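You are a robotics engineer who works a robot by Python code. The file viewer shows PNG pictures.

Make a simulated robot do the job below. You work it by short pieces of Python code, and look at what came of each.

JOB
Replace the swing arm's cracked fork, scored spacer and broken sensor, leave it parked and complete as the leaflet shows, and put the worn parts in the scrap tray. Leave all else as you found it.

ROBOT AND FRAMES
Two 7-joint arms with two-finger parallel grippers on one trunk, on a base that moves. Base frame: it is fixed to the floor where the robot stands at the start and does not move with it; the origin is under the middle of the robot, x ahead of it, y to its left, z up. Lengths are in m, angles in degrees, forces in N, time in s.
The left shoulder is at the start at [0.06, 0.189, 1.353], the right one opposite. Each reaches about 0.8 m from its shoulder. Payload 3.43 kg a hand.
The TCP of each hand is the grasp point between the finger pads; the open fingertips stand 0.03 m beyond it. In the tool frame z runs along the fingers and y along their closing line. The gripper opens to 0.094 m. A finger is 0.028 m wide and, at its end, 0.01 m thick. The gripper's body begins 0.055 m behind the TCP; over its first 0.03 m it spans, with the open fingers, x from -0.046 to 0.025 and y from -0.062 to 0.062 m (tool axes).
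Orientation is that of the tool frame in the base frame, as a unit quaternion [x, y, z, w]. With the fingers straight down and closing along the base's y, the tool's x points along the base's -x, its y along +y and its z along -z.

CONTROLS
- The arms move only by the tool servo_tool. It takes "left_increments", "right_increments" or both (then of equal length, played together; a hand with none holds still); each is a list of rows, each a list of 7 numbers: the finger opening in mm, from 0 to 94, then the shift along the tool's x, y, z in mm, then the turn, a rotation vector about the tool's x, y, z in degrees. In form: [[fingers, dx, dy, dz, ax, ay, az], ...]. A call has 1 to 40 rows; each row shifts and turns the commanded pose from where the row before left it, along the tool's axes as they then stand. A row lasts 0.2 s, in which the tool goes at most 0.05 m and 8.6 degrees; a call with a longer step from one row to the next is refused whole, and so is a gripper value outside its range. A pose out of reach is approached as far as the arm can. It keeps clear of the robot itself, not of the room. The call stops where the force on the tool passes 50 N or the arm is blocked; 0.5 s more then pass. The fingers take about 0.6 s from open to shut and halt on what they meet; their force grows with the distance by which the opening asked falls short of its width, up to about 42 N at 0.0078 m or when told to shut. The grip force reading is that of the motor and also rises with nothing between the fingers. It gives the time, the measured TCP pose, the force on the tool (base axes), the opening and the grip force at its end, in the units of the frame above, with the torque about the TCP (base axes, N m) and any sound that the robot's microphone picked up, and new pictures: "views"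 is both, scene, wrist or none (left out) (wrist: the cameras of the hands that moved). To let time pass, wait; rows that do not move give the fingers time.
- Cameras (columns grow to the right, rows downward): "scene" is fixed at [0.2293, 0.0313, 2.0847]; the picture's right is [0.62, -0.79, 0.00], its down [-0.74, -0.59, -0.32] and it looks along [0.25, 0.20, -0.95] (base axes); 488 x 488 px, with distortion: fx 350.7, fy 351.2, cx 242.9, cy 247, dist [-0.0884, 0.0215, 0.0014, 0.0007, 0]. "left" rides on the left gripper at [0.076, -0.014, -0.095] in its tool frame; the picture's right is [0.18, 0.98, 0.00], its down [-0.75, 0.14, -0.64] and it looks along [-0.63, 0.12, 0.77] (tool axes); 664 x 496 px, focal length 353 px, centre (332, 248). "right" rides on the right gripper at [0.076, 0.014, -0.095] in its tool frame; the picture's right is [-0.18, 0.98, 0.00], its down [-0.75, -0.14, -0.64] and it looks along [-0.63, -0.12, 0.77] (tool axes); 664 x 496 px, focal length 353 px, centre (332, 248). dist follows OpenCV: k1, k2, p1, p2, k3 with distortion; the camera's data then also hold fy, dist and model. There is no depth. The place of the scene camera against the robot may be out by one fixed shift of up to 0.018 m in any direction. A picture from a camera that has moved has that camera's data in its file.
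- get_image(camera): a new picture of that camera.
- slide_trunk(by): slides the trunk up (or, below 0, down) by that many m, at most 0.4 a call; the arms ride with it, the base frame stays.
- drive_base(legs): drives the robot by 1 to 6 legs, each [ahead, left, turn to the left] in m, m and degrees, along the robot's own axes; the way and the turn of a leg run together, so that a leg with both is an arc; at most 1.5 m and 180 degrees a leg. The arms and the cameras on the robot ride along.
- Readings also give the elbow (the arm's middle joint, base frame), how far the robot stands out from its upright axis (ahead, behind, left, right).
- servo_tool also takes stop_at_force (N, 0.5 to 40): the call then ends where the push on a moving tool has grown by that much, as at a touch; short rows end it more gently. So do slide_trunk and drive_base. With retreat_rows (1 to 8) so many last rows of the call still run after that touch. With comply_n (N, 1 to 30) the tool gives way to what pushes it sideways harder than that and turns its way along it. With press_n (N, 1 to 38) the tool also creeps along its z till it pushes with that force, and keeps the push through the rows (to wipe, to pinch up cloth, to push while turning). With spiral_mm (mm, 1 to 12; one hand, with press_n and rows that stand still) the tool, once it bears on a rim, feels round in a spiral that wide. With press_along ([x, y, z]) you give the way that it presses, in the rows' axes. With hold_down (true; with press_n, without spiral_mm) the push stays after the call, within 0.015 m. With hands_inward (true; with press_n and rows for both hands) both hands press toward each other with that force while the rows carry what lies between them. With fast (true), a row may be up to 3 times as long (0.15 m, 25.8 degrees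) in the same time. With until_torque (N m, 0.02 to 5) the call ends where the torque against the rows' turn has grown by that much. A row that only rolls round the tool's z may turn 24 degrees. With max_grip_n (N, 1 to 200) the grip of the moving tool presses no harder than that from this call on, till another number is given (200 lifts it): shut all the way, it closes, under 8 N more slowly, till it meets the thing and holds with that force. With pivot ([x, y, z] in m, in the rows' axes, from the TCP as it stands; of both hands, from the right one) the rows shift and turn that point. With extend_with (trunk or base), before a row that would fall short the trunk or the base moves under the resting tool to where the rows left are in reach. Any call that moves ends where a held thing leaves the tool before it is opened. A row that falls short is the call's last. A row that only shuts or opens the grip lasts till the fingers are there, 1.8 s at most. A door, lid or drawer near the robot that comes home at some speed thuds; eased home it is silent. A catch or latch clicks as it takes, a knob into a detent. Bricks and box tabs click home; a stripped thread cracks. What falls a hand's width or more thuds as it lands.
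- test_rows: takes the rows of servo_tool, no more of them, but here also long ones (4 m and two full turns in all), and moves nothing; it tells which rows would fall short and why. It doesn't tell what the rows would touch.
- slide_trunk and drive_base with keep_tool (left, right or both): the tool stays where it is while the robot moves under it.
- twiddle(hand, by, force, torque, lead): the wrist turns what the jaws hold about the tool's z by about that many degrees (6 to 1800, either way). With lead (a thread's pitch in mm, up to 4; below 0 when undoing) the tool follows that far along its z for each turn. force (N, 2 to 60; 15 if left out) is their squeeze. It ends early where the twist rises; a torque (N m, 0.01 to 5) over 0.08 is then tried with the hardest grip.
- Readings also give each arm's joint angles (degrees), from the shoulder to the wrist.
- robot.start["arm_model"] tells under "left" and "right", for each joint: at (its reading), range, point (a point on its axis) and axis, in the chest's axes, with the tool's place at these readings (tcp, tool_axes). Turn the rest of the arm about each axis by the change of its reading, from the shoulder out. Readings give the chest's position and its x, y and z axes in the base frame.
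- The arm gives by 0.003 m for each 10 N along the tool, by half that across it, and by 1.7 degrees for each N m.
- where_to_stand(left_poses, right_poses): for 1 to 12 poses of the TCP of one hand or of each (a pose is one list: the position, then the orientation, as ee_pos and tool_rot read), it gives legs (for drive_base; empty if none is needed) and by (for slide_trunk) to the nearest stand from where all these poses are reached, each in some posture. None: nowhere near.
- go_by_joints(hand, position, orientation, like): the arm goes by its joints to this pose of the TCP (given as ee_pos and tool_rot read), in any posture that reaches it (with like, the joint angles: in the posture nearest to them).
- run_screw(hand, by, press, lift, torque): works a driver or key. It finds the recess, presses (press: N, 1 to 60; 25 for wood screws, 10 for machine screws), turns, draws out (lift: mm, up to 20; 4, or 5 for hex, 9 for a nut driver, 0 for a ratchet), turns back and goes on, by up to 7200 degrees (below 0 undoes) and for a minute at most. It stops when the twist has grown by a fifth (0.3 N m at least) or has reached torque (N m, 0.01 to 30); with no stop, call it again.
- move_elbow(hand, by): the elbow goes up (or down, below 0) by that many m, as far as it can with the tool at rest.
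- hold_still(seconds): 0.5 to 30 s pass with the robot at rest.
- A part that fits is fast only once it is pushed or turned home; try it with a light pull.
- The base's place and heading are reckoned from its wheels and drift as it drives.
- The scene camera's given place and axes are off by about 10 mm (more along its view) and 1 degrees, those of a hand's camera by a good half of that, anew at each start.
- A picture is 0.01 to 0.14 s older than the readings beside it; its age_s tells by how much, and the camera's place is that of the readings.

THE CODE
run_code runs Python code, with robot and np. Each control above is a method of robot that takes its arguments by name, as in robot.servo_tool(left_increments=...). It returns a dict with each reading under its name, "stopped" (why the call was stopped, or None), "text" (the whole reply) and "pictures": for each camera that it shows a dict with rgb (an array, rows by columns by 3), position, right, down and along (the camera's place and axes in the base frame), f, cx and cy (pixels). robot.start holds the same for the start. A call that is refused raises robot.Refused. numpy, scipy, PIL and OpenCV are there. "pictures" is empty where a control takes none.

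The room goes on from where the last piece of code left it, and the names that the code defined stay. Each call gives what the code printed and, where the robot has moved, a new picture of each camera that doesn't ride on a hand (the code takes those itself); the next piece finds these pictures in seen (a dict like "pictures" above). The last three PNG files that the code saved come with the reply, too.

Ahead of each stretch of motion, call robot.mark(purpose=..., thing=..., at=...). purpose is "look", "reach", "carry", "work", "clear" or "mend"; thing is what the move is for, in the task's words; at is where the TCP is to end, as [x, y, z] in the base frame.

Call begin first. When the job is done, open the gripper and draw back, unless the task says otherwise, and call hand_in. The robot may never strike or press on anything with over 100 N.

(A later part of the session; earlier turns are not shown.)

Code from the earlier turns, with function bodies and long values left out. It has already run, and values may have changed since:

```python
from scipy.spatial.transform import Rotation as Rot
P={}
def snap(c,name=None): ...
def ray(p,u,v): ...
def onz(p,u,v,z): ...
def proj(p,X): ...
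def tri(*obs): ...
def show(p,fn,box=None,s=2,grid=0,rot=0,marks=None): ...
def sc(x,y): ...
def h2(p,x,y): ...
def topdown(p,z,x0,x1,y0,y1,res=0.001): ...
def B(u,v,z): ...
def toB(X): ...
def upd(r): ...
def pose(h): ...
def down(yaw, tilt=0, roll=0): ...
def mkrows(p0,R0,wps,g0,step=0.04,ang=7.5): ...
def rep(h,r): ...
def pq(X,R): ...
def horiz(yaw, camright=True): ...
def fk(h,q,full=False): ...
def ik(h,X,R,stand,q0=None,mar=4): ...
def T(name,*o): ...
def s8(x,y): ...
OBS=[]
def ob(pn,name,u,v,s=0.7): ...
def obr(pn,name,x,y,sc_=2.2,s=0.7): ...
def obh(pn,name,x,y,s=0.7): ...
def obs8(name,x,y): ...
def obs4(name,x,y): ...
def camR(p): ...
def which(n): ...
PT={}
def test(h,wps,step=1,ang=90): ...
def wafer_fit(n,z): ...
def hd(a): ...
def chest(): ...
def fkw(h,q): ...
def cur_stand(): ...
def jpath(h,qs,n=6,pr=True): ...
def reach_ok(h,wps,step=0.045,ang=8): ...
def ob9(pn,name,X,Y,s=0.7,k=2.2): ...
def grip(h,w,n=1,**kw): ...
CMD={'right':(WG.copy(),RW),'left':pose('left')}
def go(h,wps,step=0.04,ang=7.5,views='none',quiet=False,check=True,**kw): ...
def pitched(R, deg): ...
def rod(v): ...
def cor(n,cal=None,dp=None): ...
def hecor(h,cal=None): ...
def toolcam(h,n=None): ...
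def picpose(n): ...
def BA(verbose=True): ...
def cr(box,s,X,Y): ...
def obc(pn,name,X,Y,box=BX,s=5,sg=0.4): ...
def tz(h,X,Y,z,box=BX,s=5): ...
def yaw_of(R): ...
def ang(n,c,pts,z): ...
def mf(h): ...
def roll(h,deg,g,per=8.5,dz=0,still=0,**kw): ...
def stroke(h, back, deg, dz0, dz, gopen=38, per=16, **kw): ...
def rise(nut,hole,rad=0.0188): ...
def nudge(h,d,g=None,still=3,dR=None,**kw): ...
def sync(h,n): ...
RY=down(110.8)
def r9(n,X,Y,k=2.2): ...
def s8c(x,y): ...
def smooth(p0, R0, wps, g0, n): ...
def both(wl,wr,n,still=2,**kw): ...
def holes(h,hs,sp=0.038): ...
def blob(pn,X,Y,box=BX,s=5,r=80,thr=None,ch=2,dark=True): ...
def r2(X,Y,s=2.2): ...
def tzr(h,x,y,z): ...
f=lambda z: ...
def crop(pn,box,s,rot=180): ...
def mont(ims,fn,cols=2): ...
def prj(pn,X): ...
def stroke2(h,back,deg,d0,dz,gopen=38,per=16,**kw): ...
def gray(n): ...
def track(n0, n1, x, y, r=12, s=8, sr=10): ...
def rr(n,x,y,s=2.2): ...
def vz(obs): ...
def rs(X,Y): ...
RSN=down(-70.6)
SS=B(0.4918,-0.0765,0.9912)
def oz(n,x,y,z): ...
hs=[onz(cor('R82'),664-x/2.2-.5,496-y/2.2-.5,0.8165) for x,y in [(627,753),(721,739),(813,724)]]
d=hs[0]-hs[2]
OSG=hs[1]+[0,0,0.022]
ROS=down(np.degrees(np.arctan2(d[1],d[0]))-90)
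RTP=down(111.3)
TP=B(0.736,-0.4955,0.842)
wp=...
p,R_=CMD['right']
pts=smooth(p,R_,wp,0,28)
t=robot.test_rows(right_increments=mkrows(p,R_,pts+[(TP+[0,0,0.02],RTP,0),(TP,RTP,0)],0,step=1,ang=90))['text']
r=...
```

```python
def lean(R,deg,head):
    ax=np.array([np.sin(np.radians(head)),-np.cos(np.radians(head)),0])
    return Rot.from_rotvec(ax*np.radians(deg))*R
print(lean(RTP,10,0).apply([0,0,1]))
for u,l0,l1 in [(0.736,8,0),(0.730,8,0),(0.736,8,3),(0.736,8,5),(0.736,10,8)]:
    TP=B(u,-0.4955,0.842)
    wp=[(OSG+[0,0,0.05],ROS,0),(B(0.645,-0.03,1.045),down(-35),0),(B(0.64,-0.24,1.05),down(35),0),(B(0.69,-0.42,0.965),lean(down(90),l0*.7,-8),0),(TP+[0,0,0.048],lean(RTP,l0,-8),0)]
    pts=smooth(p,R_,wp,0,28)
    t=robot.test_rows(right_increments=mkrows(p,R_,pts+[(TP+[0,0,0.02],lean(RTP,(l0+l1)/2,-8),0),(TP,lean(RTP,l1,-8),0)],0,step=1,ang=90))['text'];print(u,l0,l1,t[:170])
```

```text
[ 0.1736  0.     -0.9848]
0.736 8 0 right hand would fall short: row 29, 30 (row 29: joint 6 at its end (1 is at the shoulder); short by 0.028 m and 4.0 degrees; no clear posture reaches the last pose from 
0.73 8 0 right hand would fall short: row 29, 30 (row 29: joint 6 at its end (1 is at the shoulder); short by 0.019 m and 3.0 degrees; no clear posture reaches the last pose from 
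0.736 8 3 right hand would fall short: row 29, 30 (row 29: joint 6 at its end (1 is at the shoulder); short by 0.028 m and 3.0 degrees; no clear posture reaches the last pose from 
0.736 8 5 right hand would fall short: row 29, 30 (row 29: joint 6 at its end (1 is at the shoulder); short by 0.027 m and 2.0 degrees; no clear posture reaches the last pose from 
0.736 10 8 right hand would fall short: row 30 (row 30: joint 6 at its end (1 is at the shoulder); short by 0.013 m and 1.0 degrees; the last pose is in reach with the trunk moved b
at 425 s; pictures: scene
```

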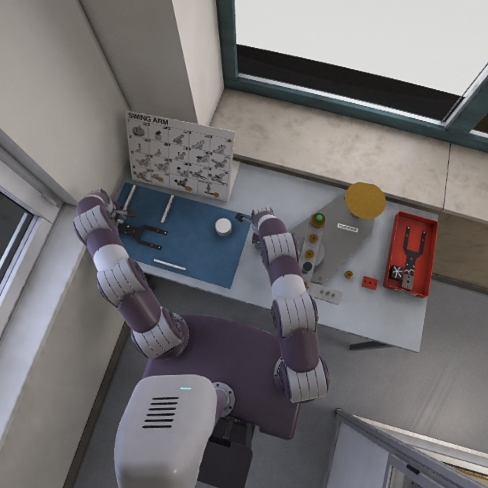

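```python
print([oz('R47',x,y,0.812) for x,y in [(696,655),(760,646),(825,637)]],[oz('R47',x,y,0.84) for x,y in [(872,440),(985,700),(1035,850)]],oz('R47',880,700,0.804))
for u,l0,l1 in [(0.66,0,0),(0.657,4,0),(0.66,5,2),(0.66,5,4)]:
    TP=B(u,-0.549,0.850)
    wp=[(OSG+[0,0,0.05],ROS,0),(B(0.645,-0.03,1.045),down(-35),0),(B(0.63,-0.24,1.05),down(35),0),(B(0.645,-0.47,0.965),lean(down(92),l0*.7,-17),0),(TP+[0,0,0.04],lean(RTP,l0,-17),0)]
    pts=smooth(p,R_,wp,0,28)
    t=robot.test_rows(right_increments=mkrows(p,R_,pts+[(TP+[0,0,0.02],lean(RTP,(l0+l1)/2,-17),0),(TP,lean(RTP,l1,-17),0)],0,step=1,ang=90))['text'];print(u,l0,l1,t[:170])
```

```text
[array([ 0.663 , -0.5495,  0.812 ]), array([ 0.6441, -0.5487,  0.812 ]), array([ 0.6246, -0.5477,  0.812 ])] [array([ 0.5964, -0.5991,  0.84  ]), array([ 0.6005, -0.5039,  0.84  ]), array([ 0.6051, -0.469 ,  0.84  ])] [ 0.6131 -0.5284  0.804 ]
0.66 0 0 right hand would fall short: row 27, 28 (row 27: joint 6 at its end (1 is at the shoulder); short by 0.01 m and 2.0 degrees; no clear posture reaches the last pose from h
0.657 4 0 right hand would fall short: row 30 (row 30: joint 6 at its end (1 is at the shoulder); short by 0.016 m and 2.0 degrees; no clear posture reaches the last pose from here
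0.66 5 2 every row is in reach
0.66 5 4 every row is in reach
at 425 s; pictures: scene
```

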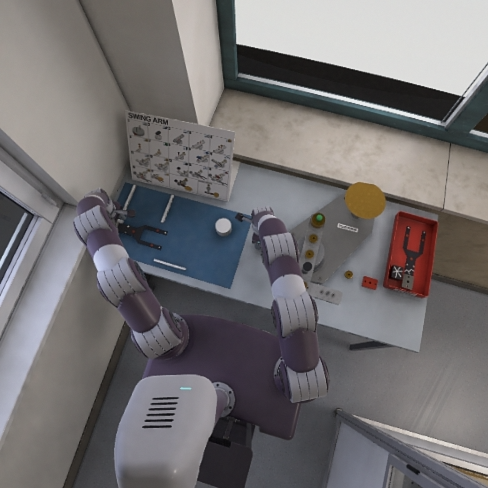

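```python
TP=B(0.657,-0.548,0.851)
robot.mark(purpose='carry',thing='scored spacer',at=list(map(float,TP)))
wp=[(OSG+[0,0,0.05],ROS,0),(B(0.645,-0.03,1.045),down(-35),0),(B(0.63,-0.24,1.05),down(35),0),(B(0.645,-0.47,0.965),lean(down(92),3.5,-17),0),(TP+[0,0,0.04],lean(RTP,5,-17),0)]
r=both(None,wp,28,still=2)
snap('right','R83');show(P['R83'],'b.png',(0,0,664,496),2.2,rot=180)
```

```text
right stop: None | B [ 0.66   -0.5497  0.8936] F [0.0, -0.7, -0.9] T [-0.02, 0.01, 0.0] w 0.0536 gf 42.0
    ["right joints allow a turn about the tool's z of: [300.0, -40.0]", 'stops so far: 1']
    meas-target mm [ 2.9562 -1.6977  2.6   ] deg [-0.03 -0.03  0.14] [39.1, 74.5, 9.6, 41.3, 0.1, 49.5, -128.8]
at 431 s; pictures: scene, b.png
```

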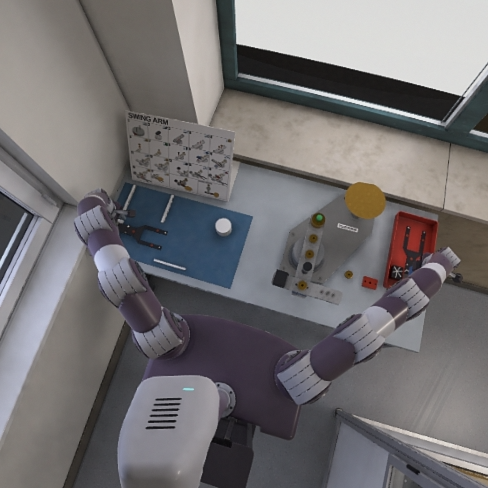

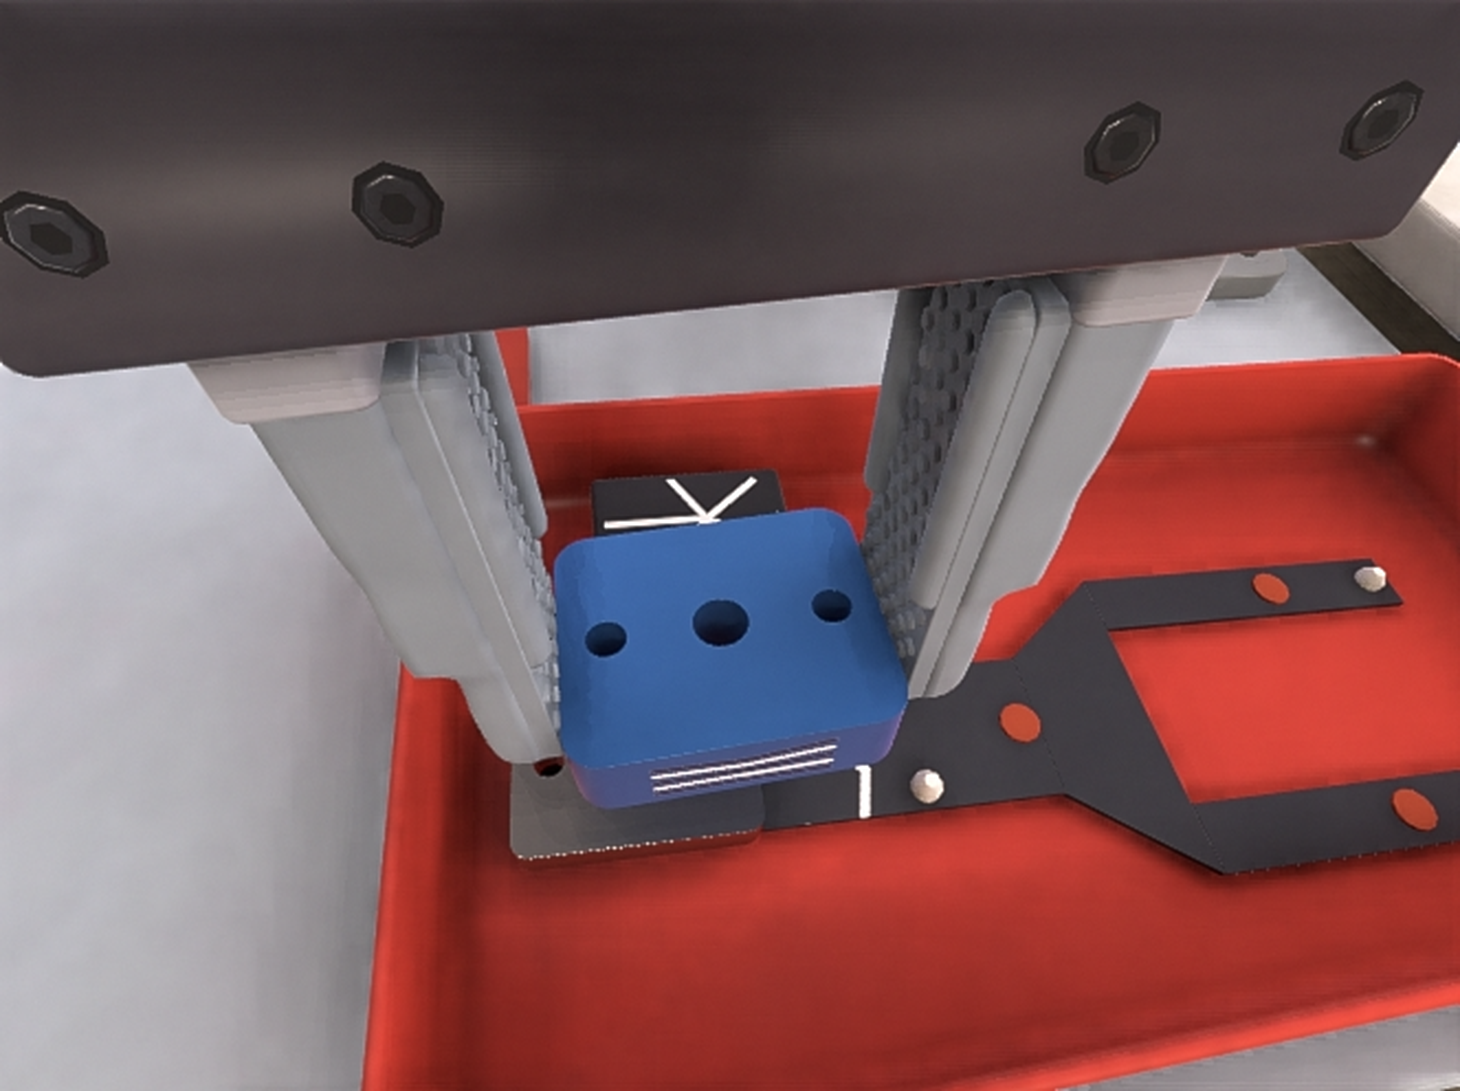

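```python
print(oz('R83',510,858,0.812),oz('R83',765,828,0.812),oz('R83',548,765,0.812),oz('R83',408,700,0.84),oz('R83',380,1000,0.84),oz('R83',592,482,0.828))
CMD['right']=pose('right')
TP=B(0.655,-0.549,0.849)
r=go('right',[(TP+[0,0,0.018],lean(RTP,4,-17),0,0.012),(TP,lean(RTP,2.5,-17),0,0.004)],stop_at_force=4)
snap('right','R84');show(P['R84'],'b.png',(0,0,664,496),2.2,rot=180)
```

```text
[ 0.6179 -0.5644  0.812 ] [ 0.6718 -0.5668  0.812 ] [ 0.6264 -0.5456  0.812 ] [ 0.6031 -0.5396  0.84  ] [ 0.6019 -0.5907  0.84  ] [ 0.6424 -0.4773  0.828 ]
right stop: stopped in row 8 (right hand): the force on the tool changed by as much as was asked; the commanded pose now lies on the row's line, as far along as the tool got | B [ 0.654  -0.5482  0.8535] F [0.2, -0.6, 0.1] T [0.02, 0.0, -0.04] w 0.0536 gf 42.4
    ["right joints allow a turn about the tool's z of: [300.0, -40.0]", 'stops so far: 1', "stopped in row 8 (right hand): the force on the tool changed by as much as was asked; the commanded pose now lies on the row's line, as far along as the tool got"]
    meas-target mm [-1.0047  0.8249  4.5   ] deg [ 0.13 -0.53 -0.01]
at 434 s; pictures: scene, b.png
```

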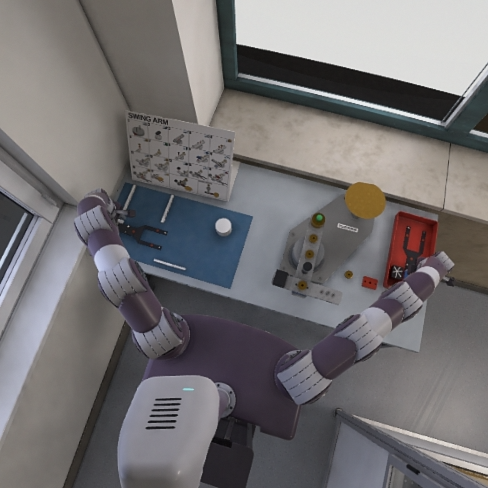

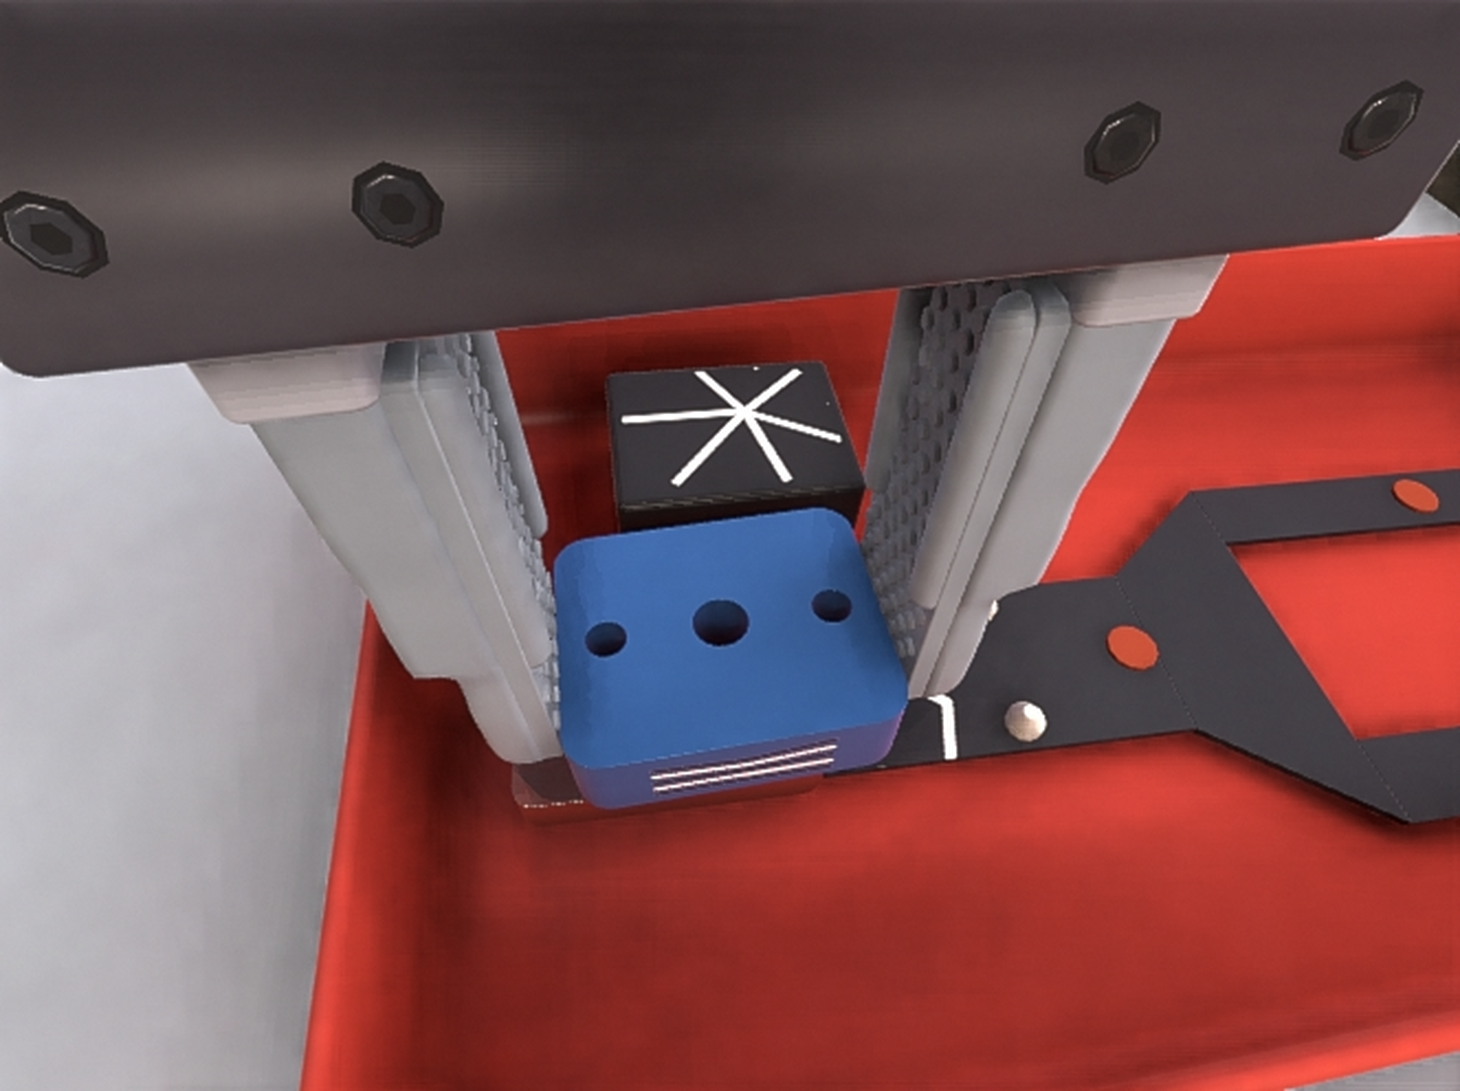

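```python
robot.mark(purpose='clear',thing='scored spacer',at=list(map(float,TP+[0,0,0.05])))
grip('right',61)
r=go('right',[(TP+[0,0,0.022],lean(RTP,4,-17),61,0.012),(TP+[-0.002,0,0.05],lean(RTP,5,-17),61,0.025)])
snap('right','R85');show(P['R85'],'b.png',(0,0,664,496),2.2,rot=180)
mont([crop(n,(0,0,664,496),1) for n in ['R34','R35','R38','R39','R40','R41']],'m2.png')
```

```text
right stop: None | B [ 0.6535 -0.5488  0.8537] F [0.3, 0.5, -0.4] T [-0.02, -0.01, 0.01] w 0.0605 gf 0.1
    ["right joints allow a turn about the tool's z of: [300.0, -40.0]", 'stops so far: 1']
right stop: None | B [ 0.6543 -0.5475  0.8971] F [-1.2, -0.4, -0.3] T [-0.02, 0.0, -0.03] w 0.0605 gf 0.1
    ["right joints allow a turn about the tool's z of: [300.0, -40.0]", 'stops so far: 1']
    meas-target mm [ 1.1123  0.7321 -1.9   ] deg [-0.15  0.19 -0.02]
at 436 s; pictures: scene, b.png, m2.png
```

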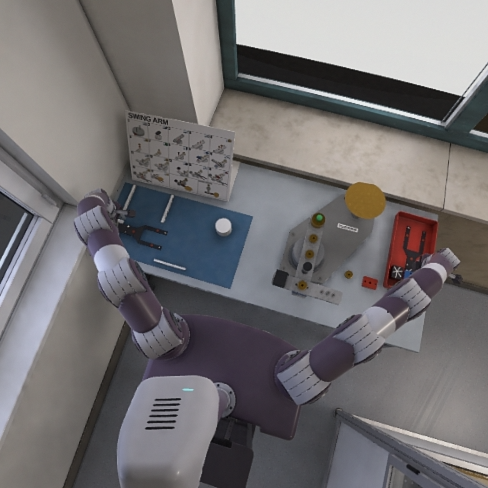

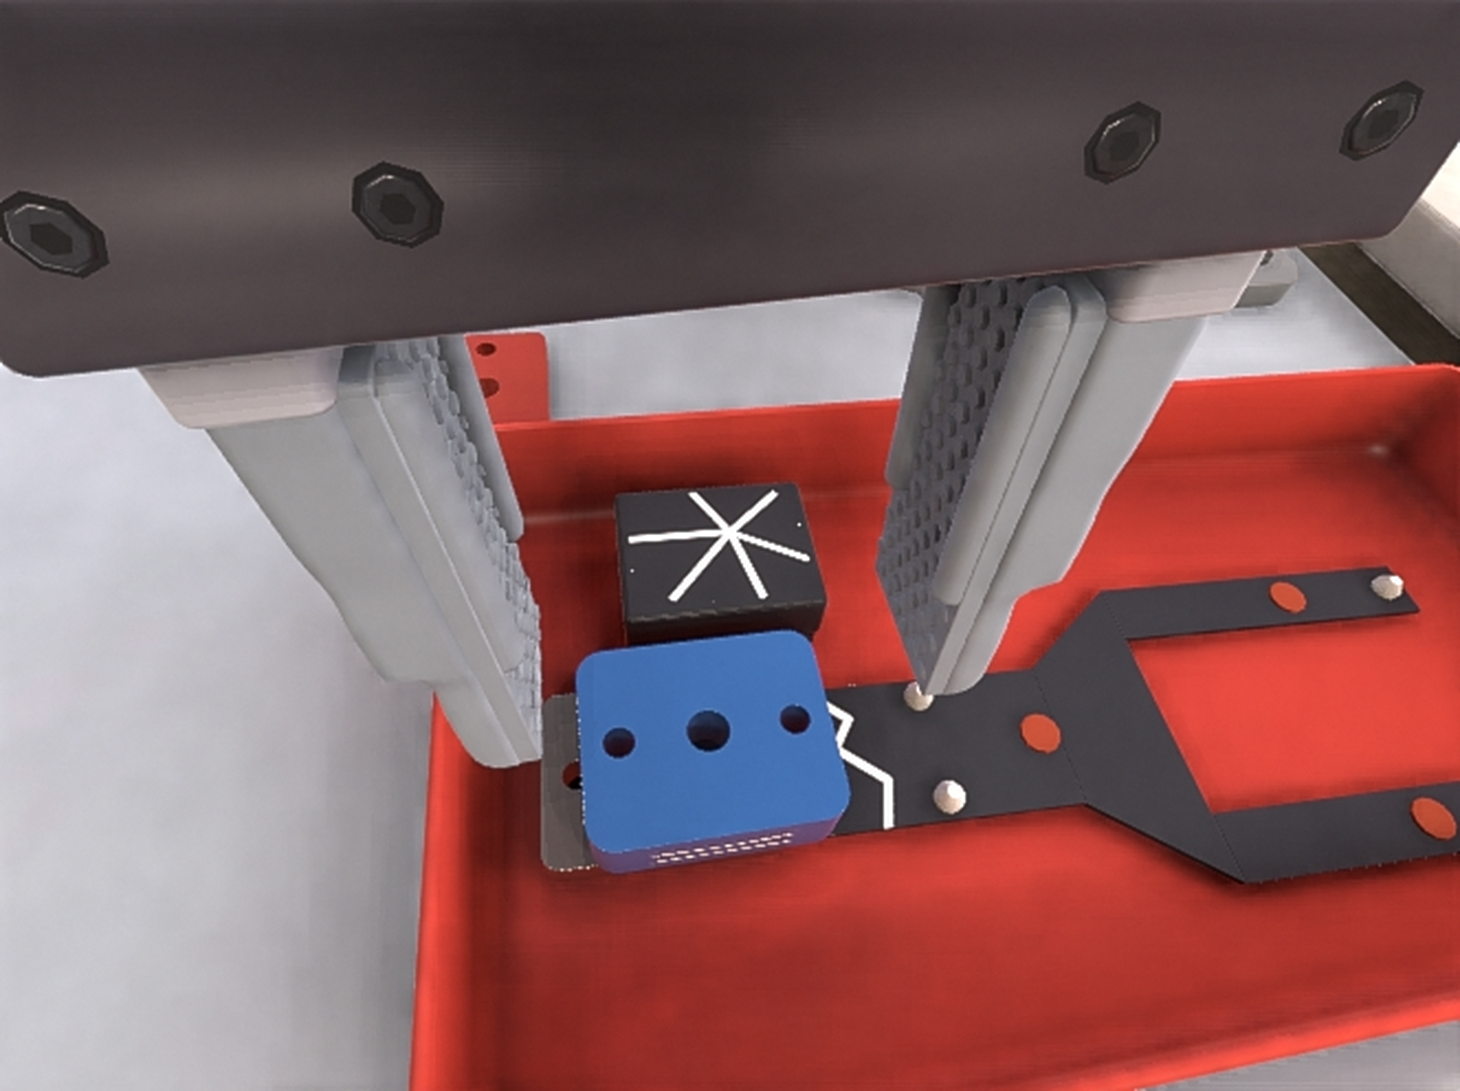

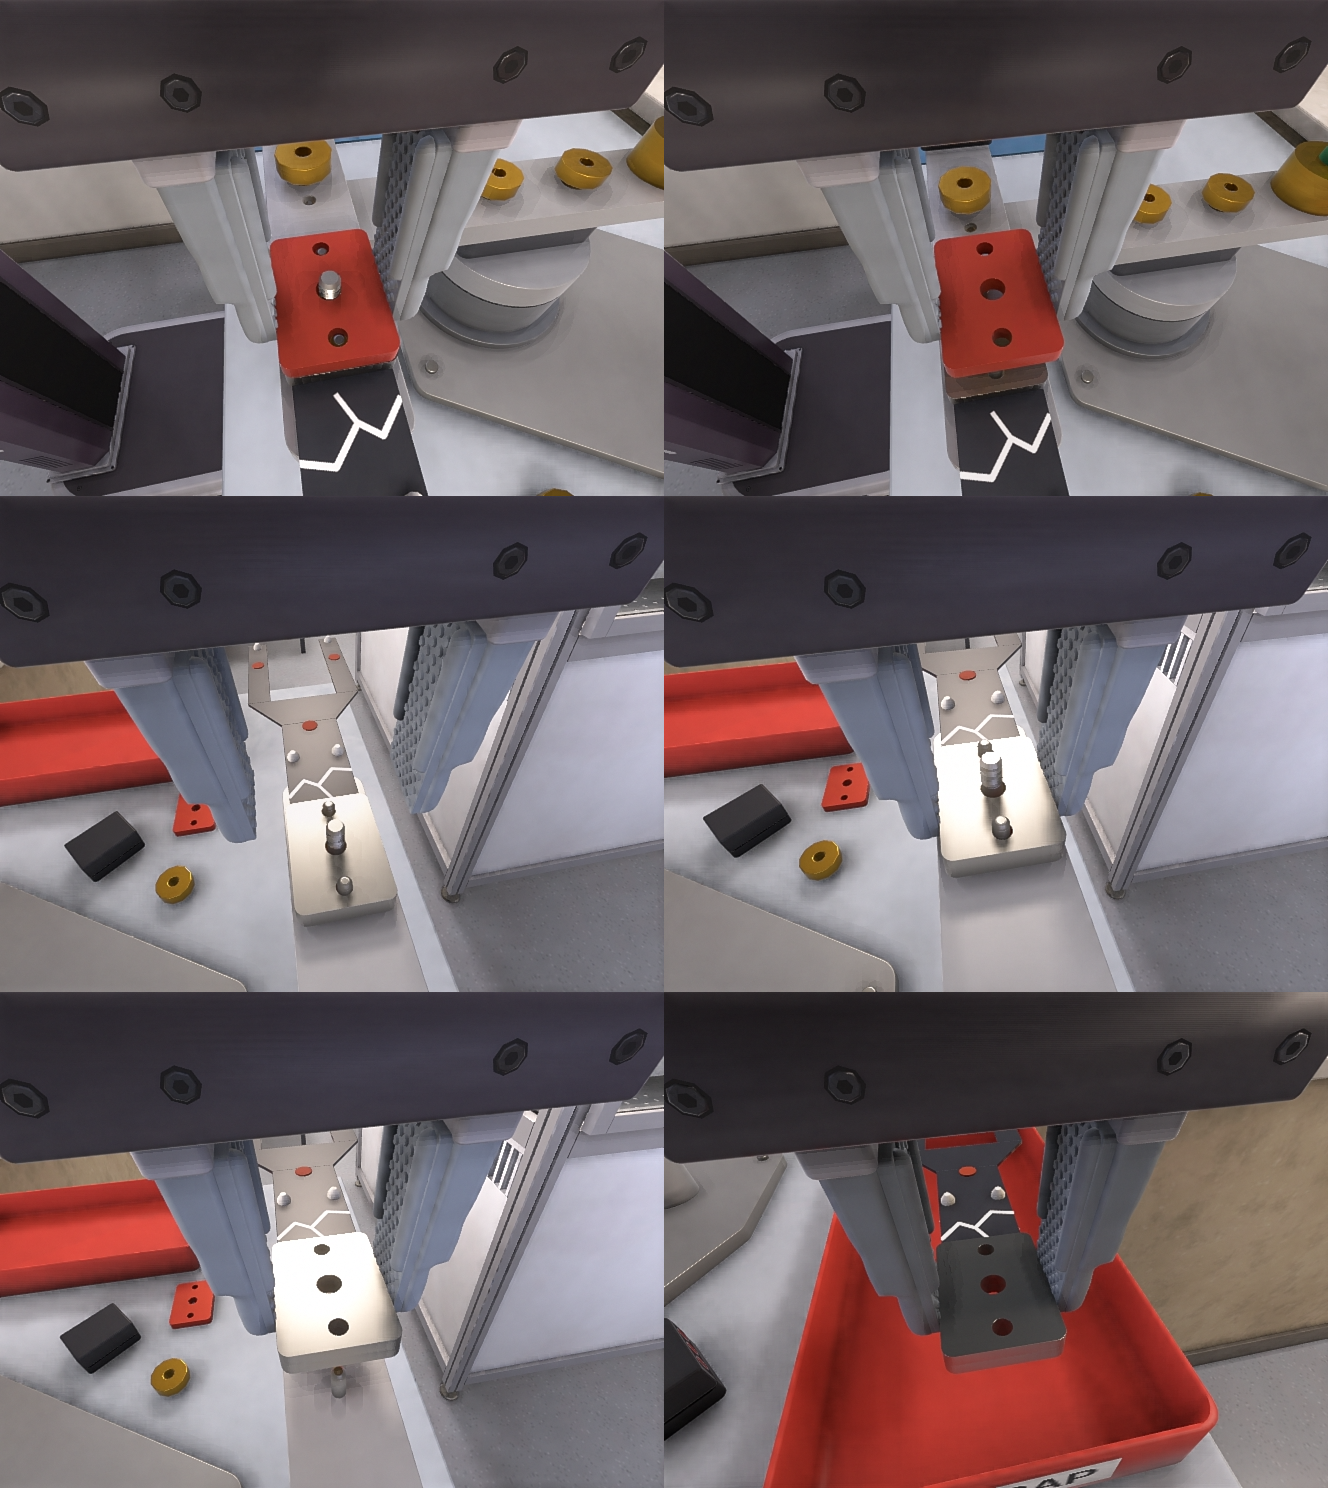

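```python
print('link end',oz('L33',178,735,0.9533),oz('L33',215,672,0.9533),oz('L30',140,528,0.9533),oz('L30',200,470,0.9533))
snap('left','L35')
b3=(250,30,400,290)
show(P['L35'],'a.png',b3,6,rot=180)
print(toB(picpose('L35')[0]),yaw_of(picpose('L35')[1]))
```

```text
link end [ 0.4928 -0.2878  0.9533] [ 0.4753 -0.2875  0.9533] [ 0.4965 -0.2872  0.9533] [ 0.4777 -0.2873  0.9533]
[0.5506 0.5586 0.8964] 111.5
at 436 s; pictures: a.png
```

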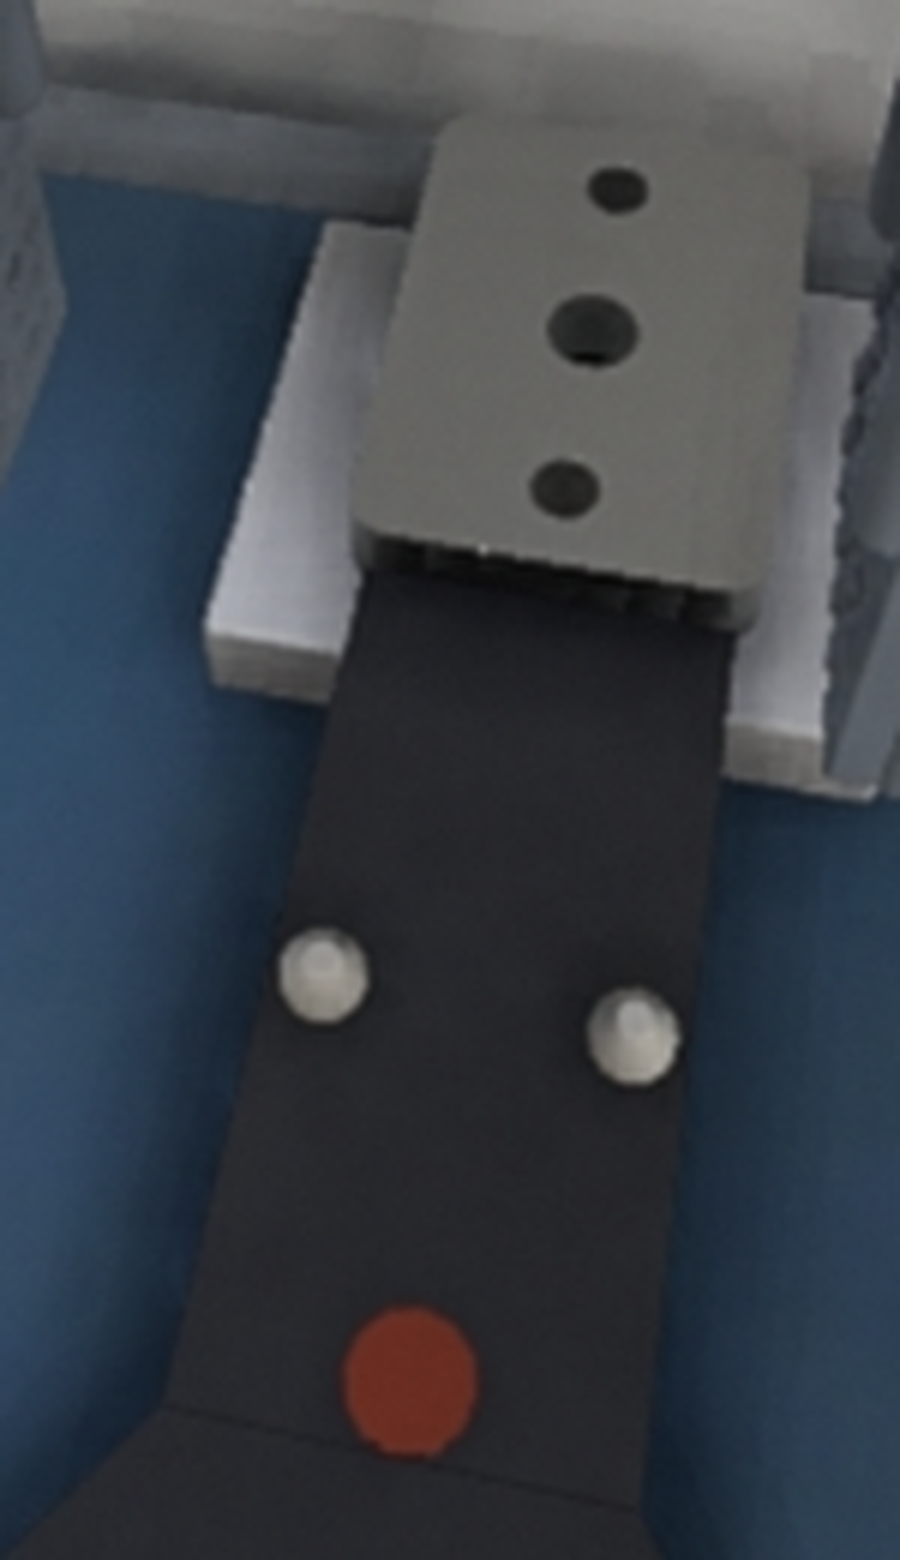

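```python
print([(o[0],o[1]) for o in OBS if o[1] in('fh1','fh2','pinNB','pinNF','redN')])
obc('L35','fh1',565,489,b3,6);obc('L35','fh2',593,330,b3,6);obc('L35','redN',411,1381,b3,6)
obc('L35','pinNF',323,968,b3,6,sg=1.0);obc('L35','pinNB',634,1029,b3,6,sg=1.0)
BA()
for k in ['fh1','fh2','pinB','pinF','pinNB','pinNF','redB','redF','redN']: print(k,toB(PT[k]))
def ozc(n,X,Y,z,box,s): return onz(cor(n),*cr(box,s,X,Y),z)
for z in (0.823,0.825,0.827):
    hh=[ozc('L35',X,Y,z+dz,b3,6) for X,Y,dz in [(565,489,-0.001),(593,330,0),(617,190,0.001)]]
    print(z,[toB(h) for h in hh],np.linalg.norm(hh[0]-hh[2]))
for X,Y,z in [(362,580,0.817),(732,640,0.817),(168,1405,0.813),(642,1505,0.813),(205,628,0.8155),(325,222,0.8155),(213,685,0.8035),(870,800,0.8035)]:
    print(X,Y,toB(ozc('L35',X,Y,z,b3,6)))
print(toB(picpose('L35')[0]),yaw_of(picpose('L35')[1]))
```

```text
[('L3', 'pinNF'), ('L4', 'pinNF'), ('L4', 'redN'), ('S0', 'redN'), ('L5', 'redN'), ('L5', 'pinNB'), ('L4', 'pinNB'), ('L5', 'fh1'), ('L5', 'fh2'), ('L3', 'fh2'), ('S0', 'fh2'), ('S0', 'fh1'), ('L12', 'fh2'), ('L12', 'fh1'), ('L14', 'fh2'), ('L14', 'fh1'), ('L14', 'pinNB')]
cost 112.7 1077 bad [('L5', 'fh2', array([1.6, 0.1])), ('R5', 'sBB', array([-0.5,  1.6]))]
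left [ 0.2389  0.0421 -1.319 ] [0.5874 0.019  0.0049]
right [-2.0727  0.5184 11.2772] [ 0.9153  0.4705 -0.4125]
scene [-9.6665  3.9174 -9.2352] [-0.6035 -0.6754  0.9323]
odo [ 0.0019 -0.0001 -0.0004] [-0.0002  0.001  -0.0025] {'s1': array([ 0.0244,  0.0395, -0.065 ]), 's2': array([ 0.0243,  0.0217, -0.0649]), 't1': array([0.0137, 0.0478, 0.0281]), 't2': array([-0.0136,  0.0476,  0.0279])}
fh1 [0.5595 0.5958 0.8251]
fh2 [0.5598 0.6139 0.8272]
pinB [0.588  0.3976 0.808 ]
pinF [0.5242 0.399  0.8073]
pinNB [0.5719 0.549  0.817 ]
pinNF [0.5457 0.5494 0.8167]
redB [0.5884 0.4301 0.8099]
redF [0.5245 0.4316 0.8093]
redN [0.5583 0.5202 0.8154]
0.823 [array([0.5594, 0.598 , 0.822 ]), array([0.5597, 0.6176, 0.823 ]), array([0.5599, 0.6369, 0.824 ])] 0.03887471831667528
0.825 [array([0.5594, 0.5966, 0.824 ]), array([0.5597, 0.6159, 0.825 ]), array([0.56  , 0.6349, 0.826 ])] 0.03838371286794666
0.827 [array([0.5595, 0.5951, 0.826 ]), array([0.5598, 0.6142, 0.827 ]), array([0.56  , 0.6329, 0.828 ])] 0.03789272454090472
362 580 [0.5415 0.5875 0.817 ]
732 640 [0.5769 0.5874 0.817 ]
168 1405 [0.5407 0.5159 0.813 ]
642 1505 [0.5762 0.5157 0.813 ]
205 628 [0.5278 0.5804 0.8155]
325 222 [0.5283 0.6341 0.8155]
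213 685 [0.5276 0.5814 0.8035]
870 800 [0.5922 0.5808 0.8035]
[0.5503 0.5585 0.8962] 111.5
at 436 s; pictures: none, as the robot has not moved
```

```python
sync('left','L35')
RFK=down(110.9,3.6)
FH=B(0.5598,0.6143,0.8267)
FK=FH-RFK.apply([-0.068,0,0.0155]);print(toB(FK))
robot.mark(purpose='reach',thing='new fork',at=list(map(float,FK)))
r=go('left',[(FK+RFK.apply([0,0,-0.022]),RFK,50,0.014),(FK,RFK,48,0.008)],stop_at_force=6)
snap('left','L36');show(P['L36'],'a.png',(0,0,664,496),2.2,rot=180)
```

```text
[0.5587 0.5455 0.8379]
left stop: None | B [0.5589 0.5441 0.8384] F [0.1, 1.2, -0.2] T [0.02, 0.03, -0.02] w 0.0477 gf 0.0
    ["left joints allow a turn about the tool's z of: [220.0, -120.0]", 'stops so far: 1']
    meas-target mm [ 0.2294 -1.3312  0.5003] deg [-0.01 -0.26  0.12]
at 439 s; pictures: scene, a.png
```

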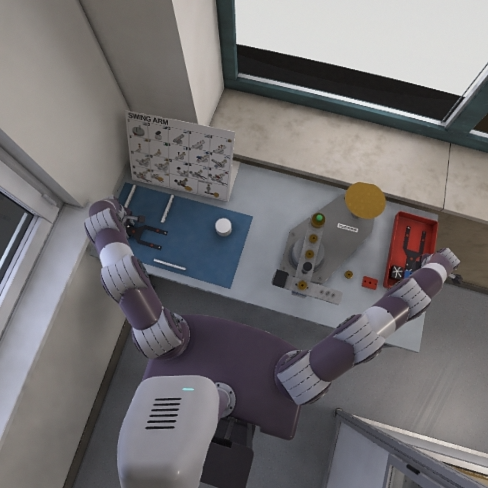

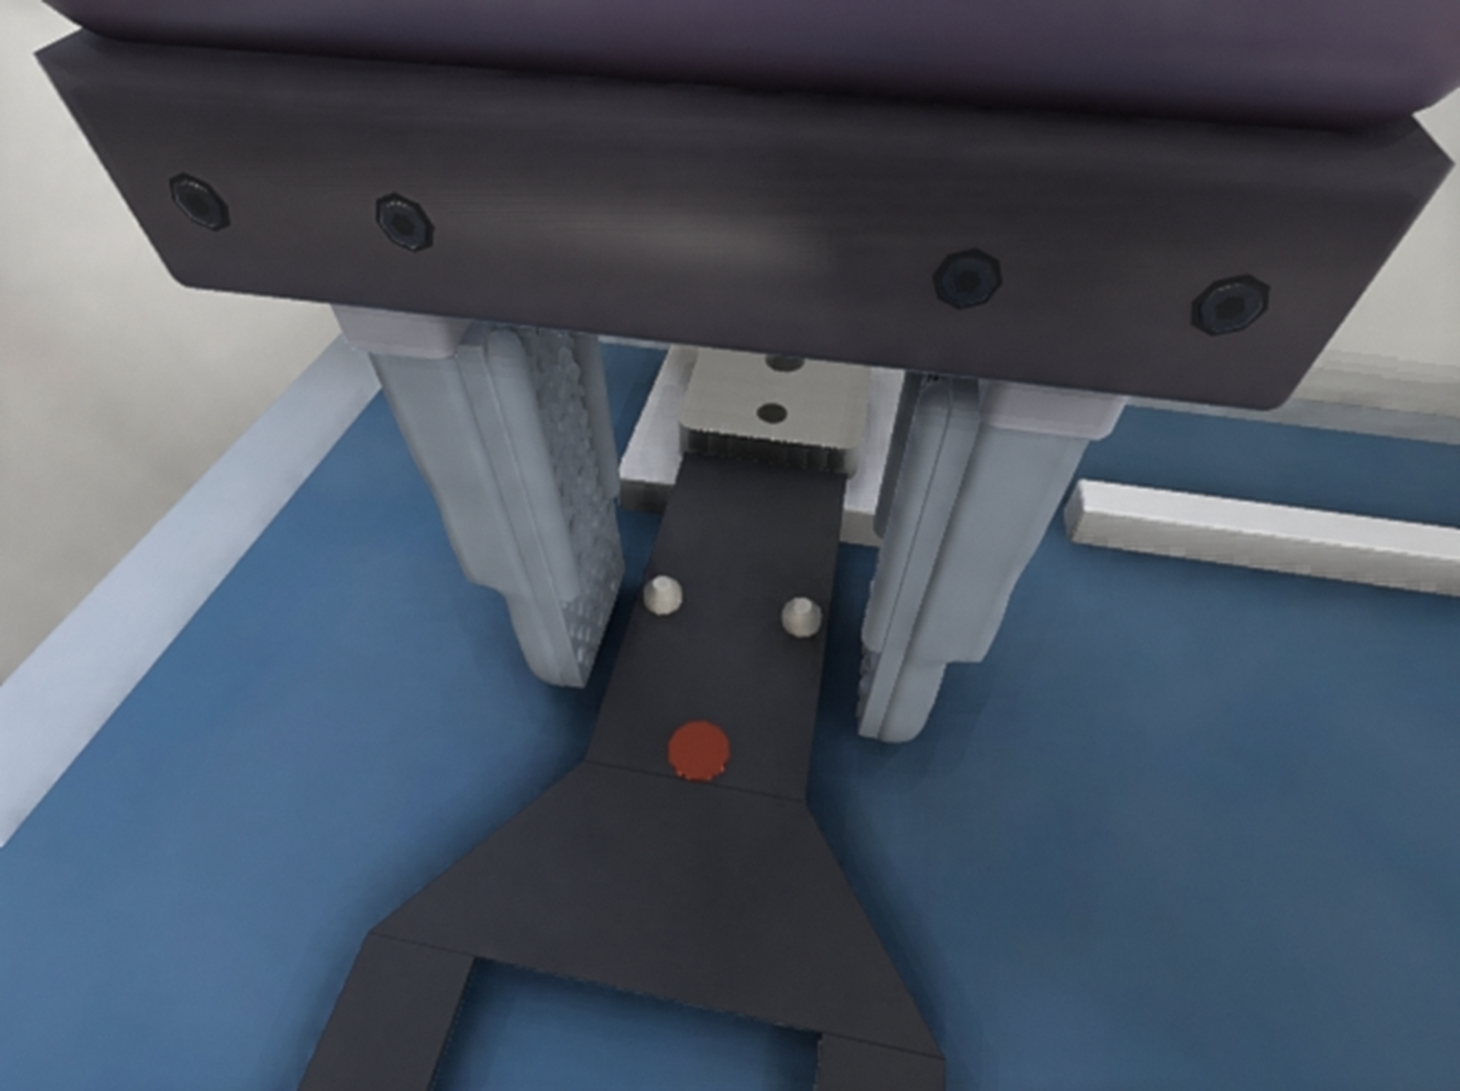

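```python
grip('left',0)
snap('left','L37')
robot.mark(purpose='carry',thing='new fork',at=list(map(float,B(0.484,-0.306,0.977))))
r=go('left',[(FK+[0,0,0.012],RFK,0,0.006),(B(0.557,0.52,0.872),down(110.9,2),0,0.016)])
snap('left','L38');show(P['L38'],'a.png',(0,0,664,496),2.2,rot=180)
fp={'fh1':(772,412),'pinF':(661,594),'pinB':(801,616),'red':(698,750),'cL':(585,762),'cR':(806,800),'iL':(474,958),'iR':(820,1036)}
for n in ['L37','L38']: print(n,{k:track('L36',n,*v,r=8,sr=6) for k,v in fp.items()})
```

```text
left stop: None | B [0.5582 0.5442 0.8379] F [-1.0, 1.0, 0.8] T [-0.01, -0.02, -0.03] w 0.0354 gf 42.0
    ["left joints allow a turn about the tool's z of: [220.0, -120.0]", 'stops so far: 1']
left stop: None | B [0.5571 0.5202 0.8714] F [-0.2, -1.0, -1.6] T [-0.07, -0.02, -0.01] w 0.0354 gf 41.8
    ["left joints allow a turn about the tool's z of: [220.0, -120.0]", 'stops so far: 1']
    meas-target mm [ 0.1289  0.2021 -0.6   ] deg [0.11 0.15 0.04]
L37 {'fh1': (775.0, 413.6, 0.99), 'pinF': (665.1, 595.6, 0.97), 'pinB': (803.5, 616.8, 0.93), 'red': (706.5, 736.8, 0.52), 'cL': (590.5, 763.9, 0.95), 'cR': (812.0, 800.5, 0.97), 'iL': (480.9, 960.8, 0.99), 'iR': (828.0, 1038.5, 0.93)}
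L38 {'fh1': (775.0, 413.4, 0.99), 'pinF': (665.4, 595.9, 0.96), 'pinB': (803.8, 616.5, 0.92), 'red': (707.9, 736.8, 0.51), 'cL': (598.2, 775.2, 0.12), 'cR': (794.5, 786.8, -0.16), 'iL': (464.4, 953.6, 0.42), 'iR': (809.3, 1049.2, -0.18)}
at 441 s; pictures: scene, a.png
```

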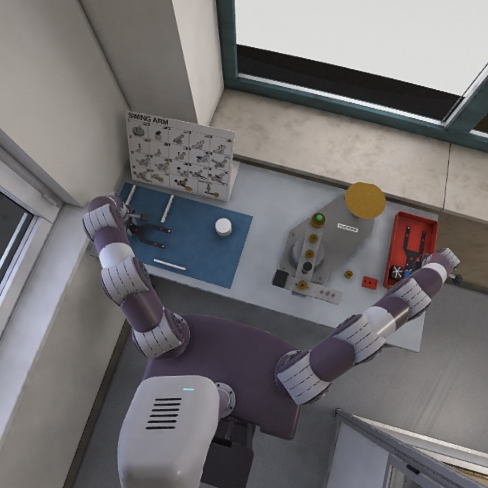

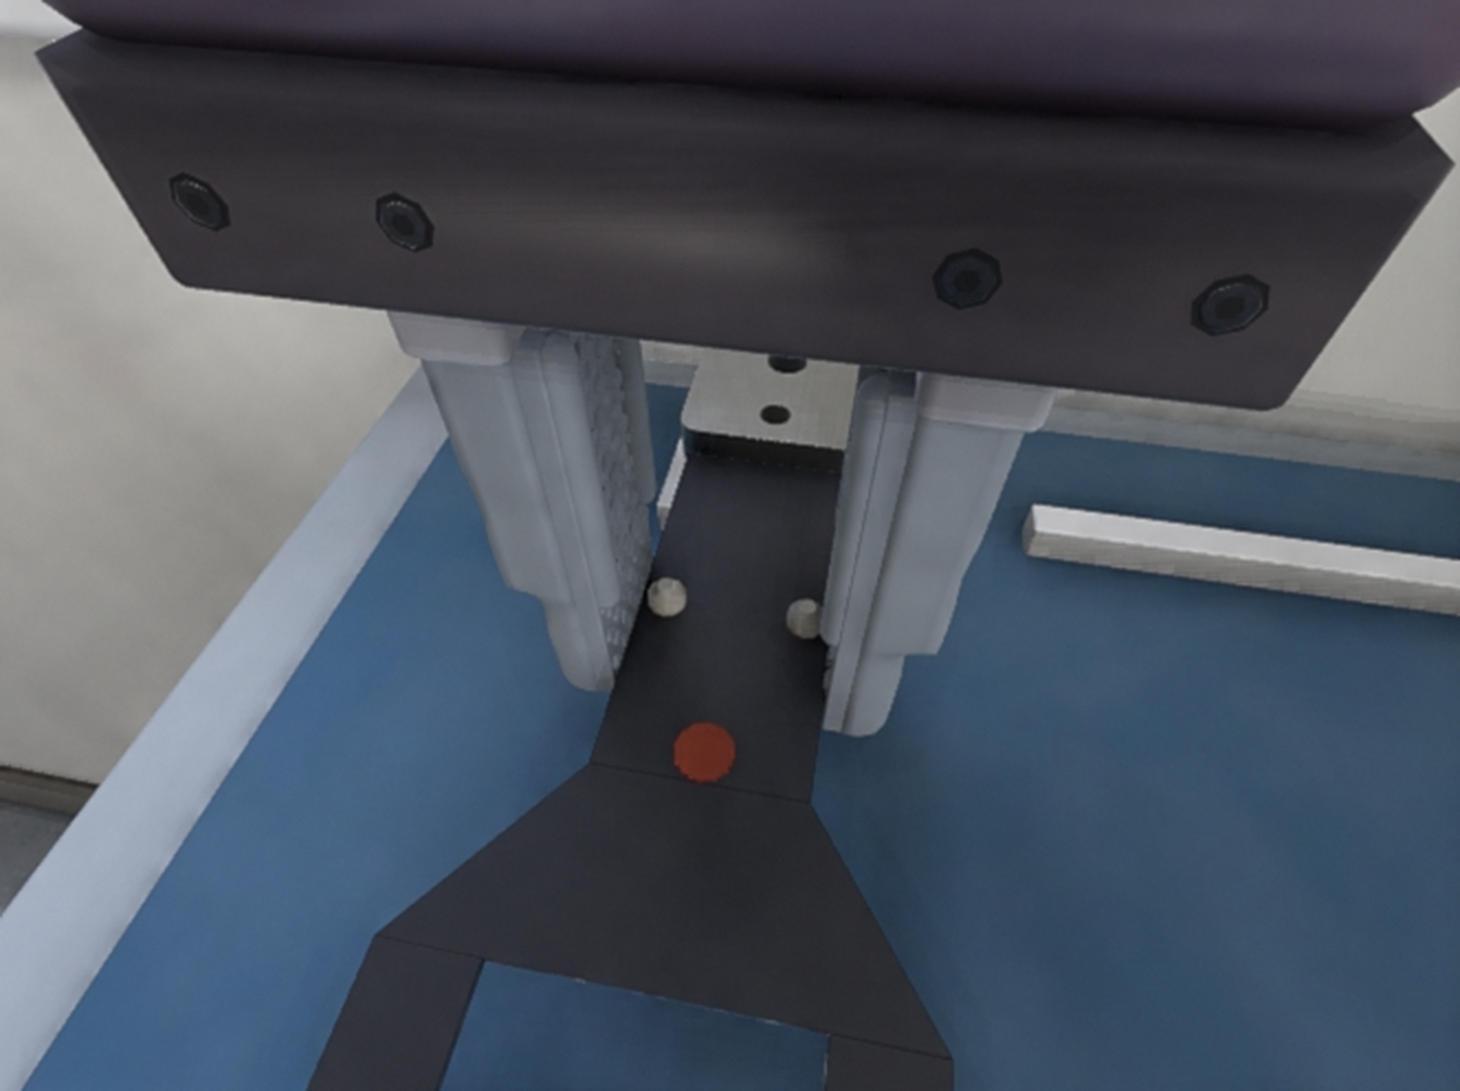

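```python
CGP=B(0.605,-0.4105,0.8318)
robot.mark(purpose='reach',thing='red clamp plate',at=list(map(float,CGP)))
r=both(None,[(B(0.625,-0.46,0.90),lean(RY,2,-17),56),(CGP+[0,0,0.035],RY,52)],8,still=2)
snap('right','R86');show(P['R86'],'a.png',(0,0,664,496),2.2,rot=180)
show(P['R35'],'b.png',(0,0,664,496),2.2,rot=180)
```

```text
right stop: None | B [ 0.6044 -0.413   0.8669] F [-0.4, -0.6, 0.2] T [0.0, -0.02, -0.03] w 0.0517 gf 0.0
    ["right joints allow a turn about the tool's z of: [290.0, -50.0]", 'stops so far: 1']
    meas-target mm [-0.5515 -2.5087  0.1   ] deg [-0.51  0.07 -0.18] [29.7, 52.1, 28.7, 70.1, -0.8, 29.0, -118.2]
at 444 s; pictures: scene, a.png, b.png
```

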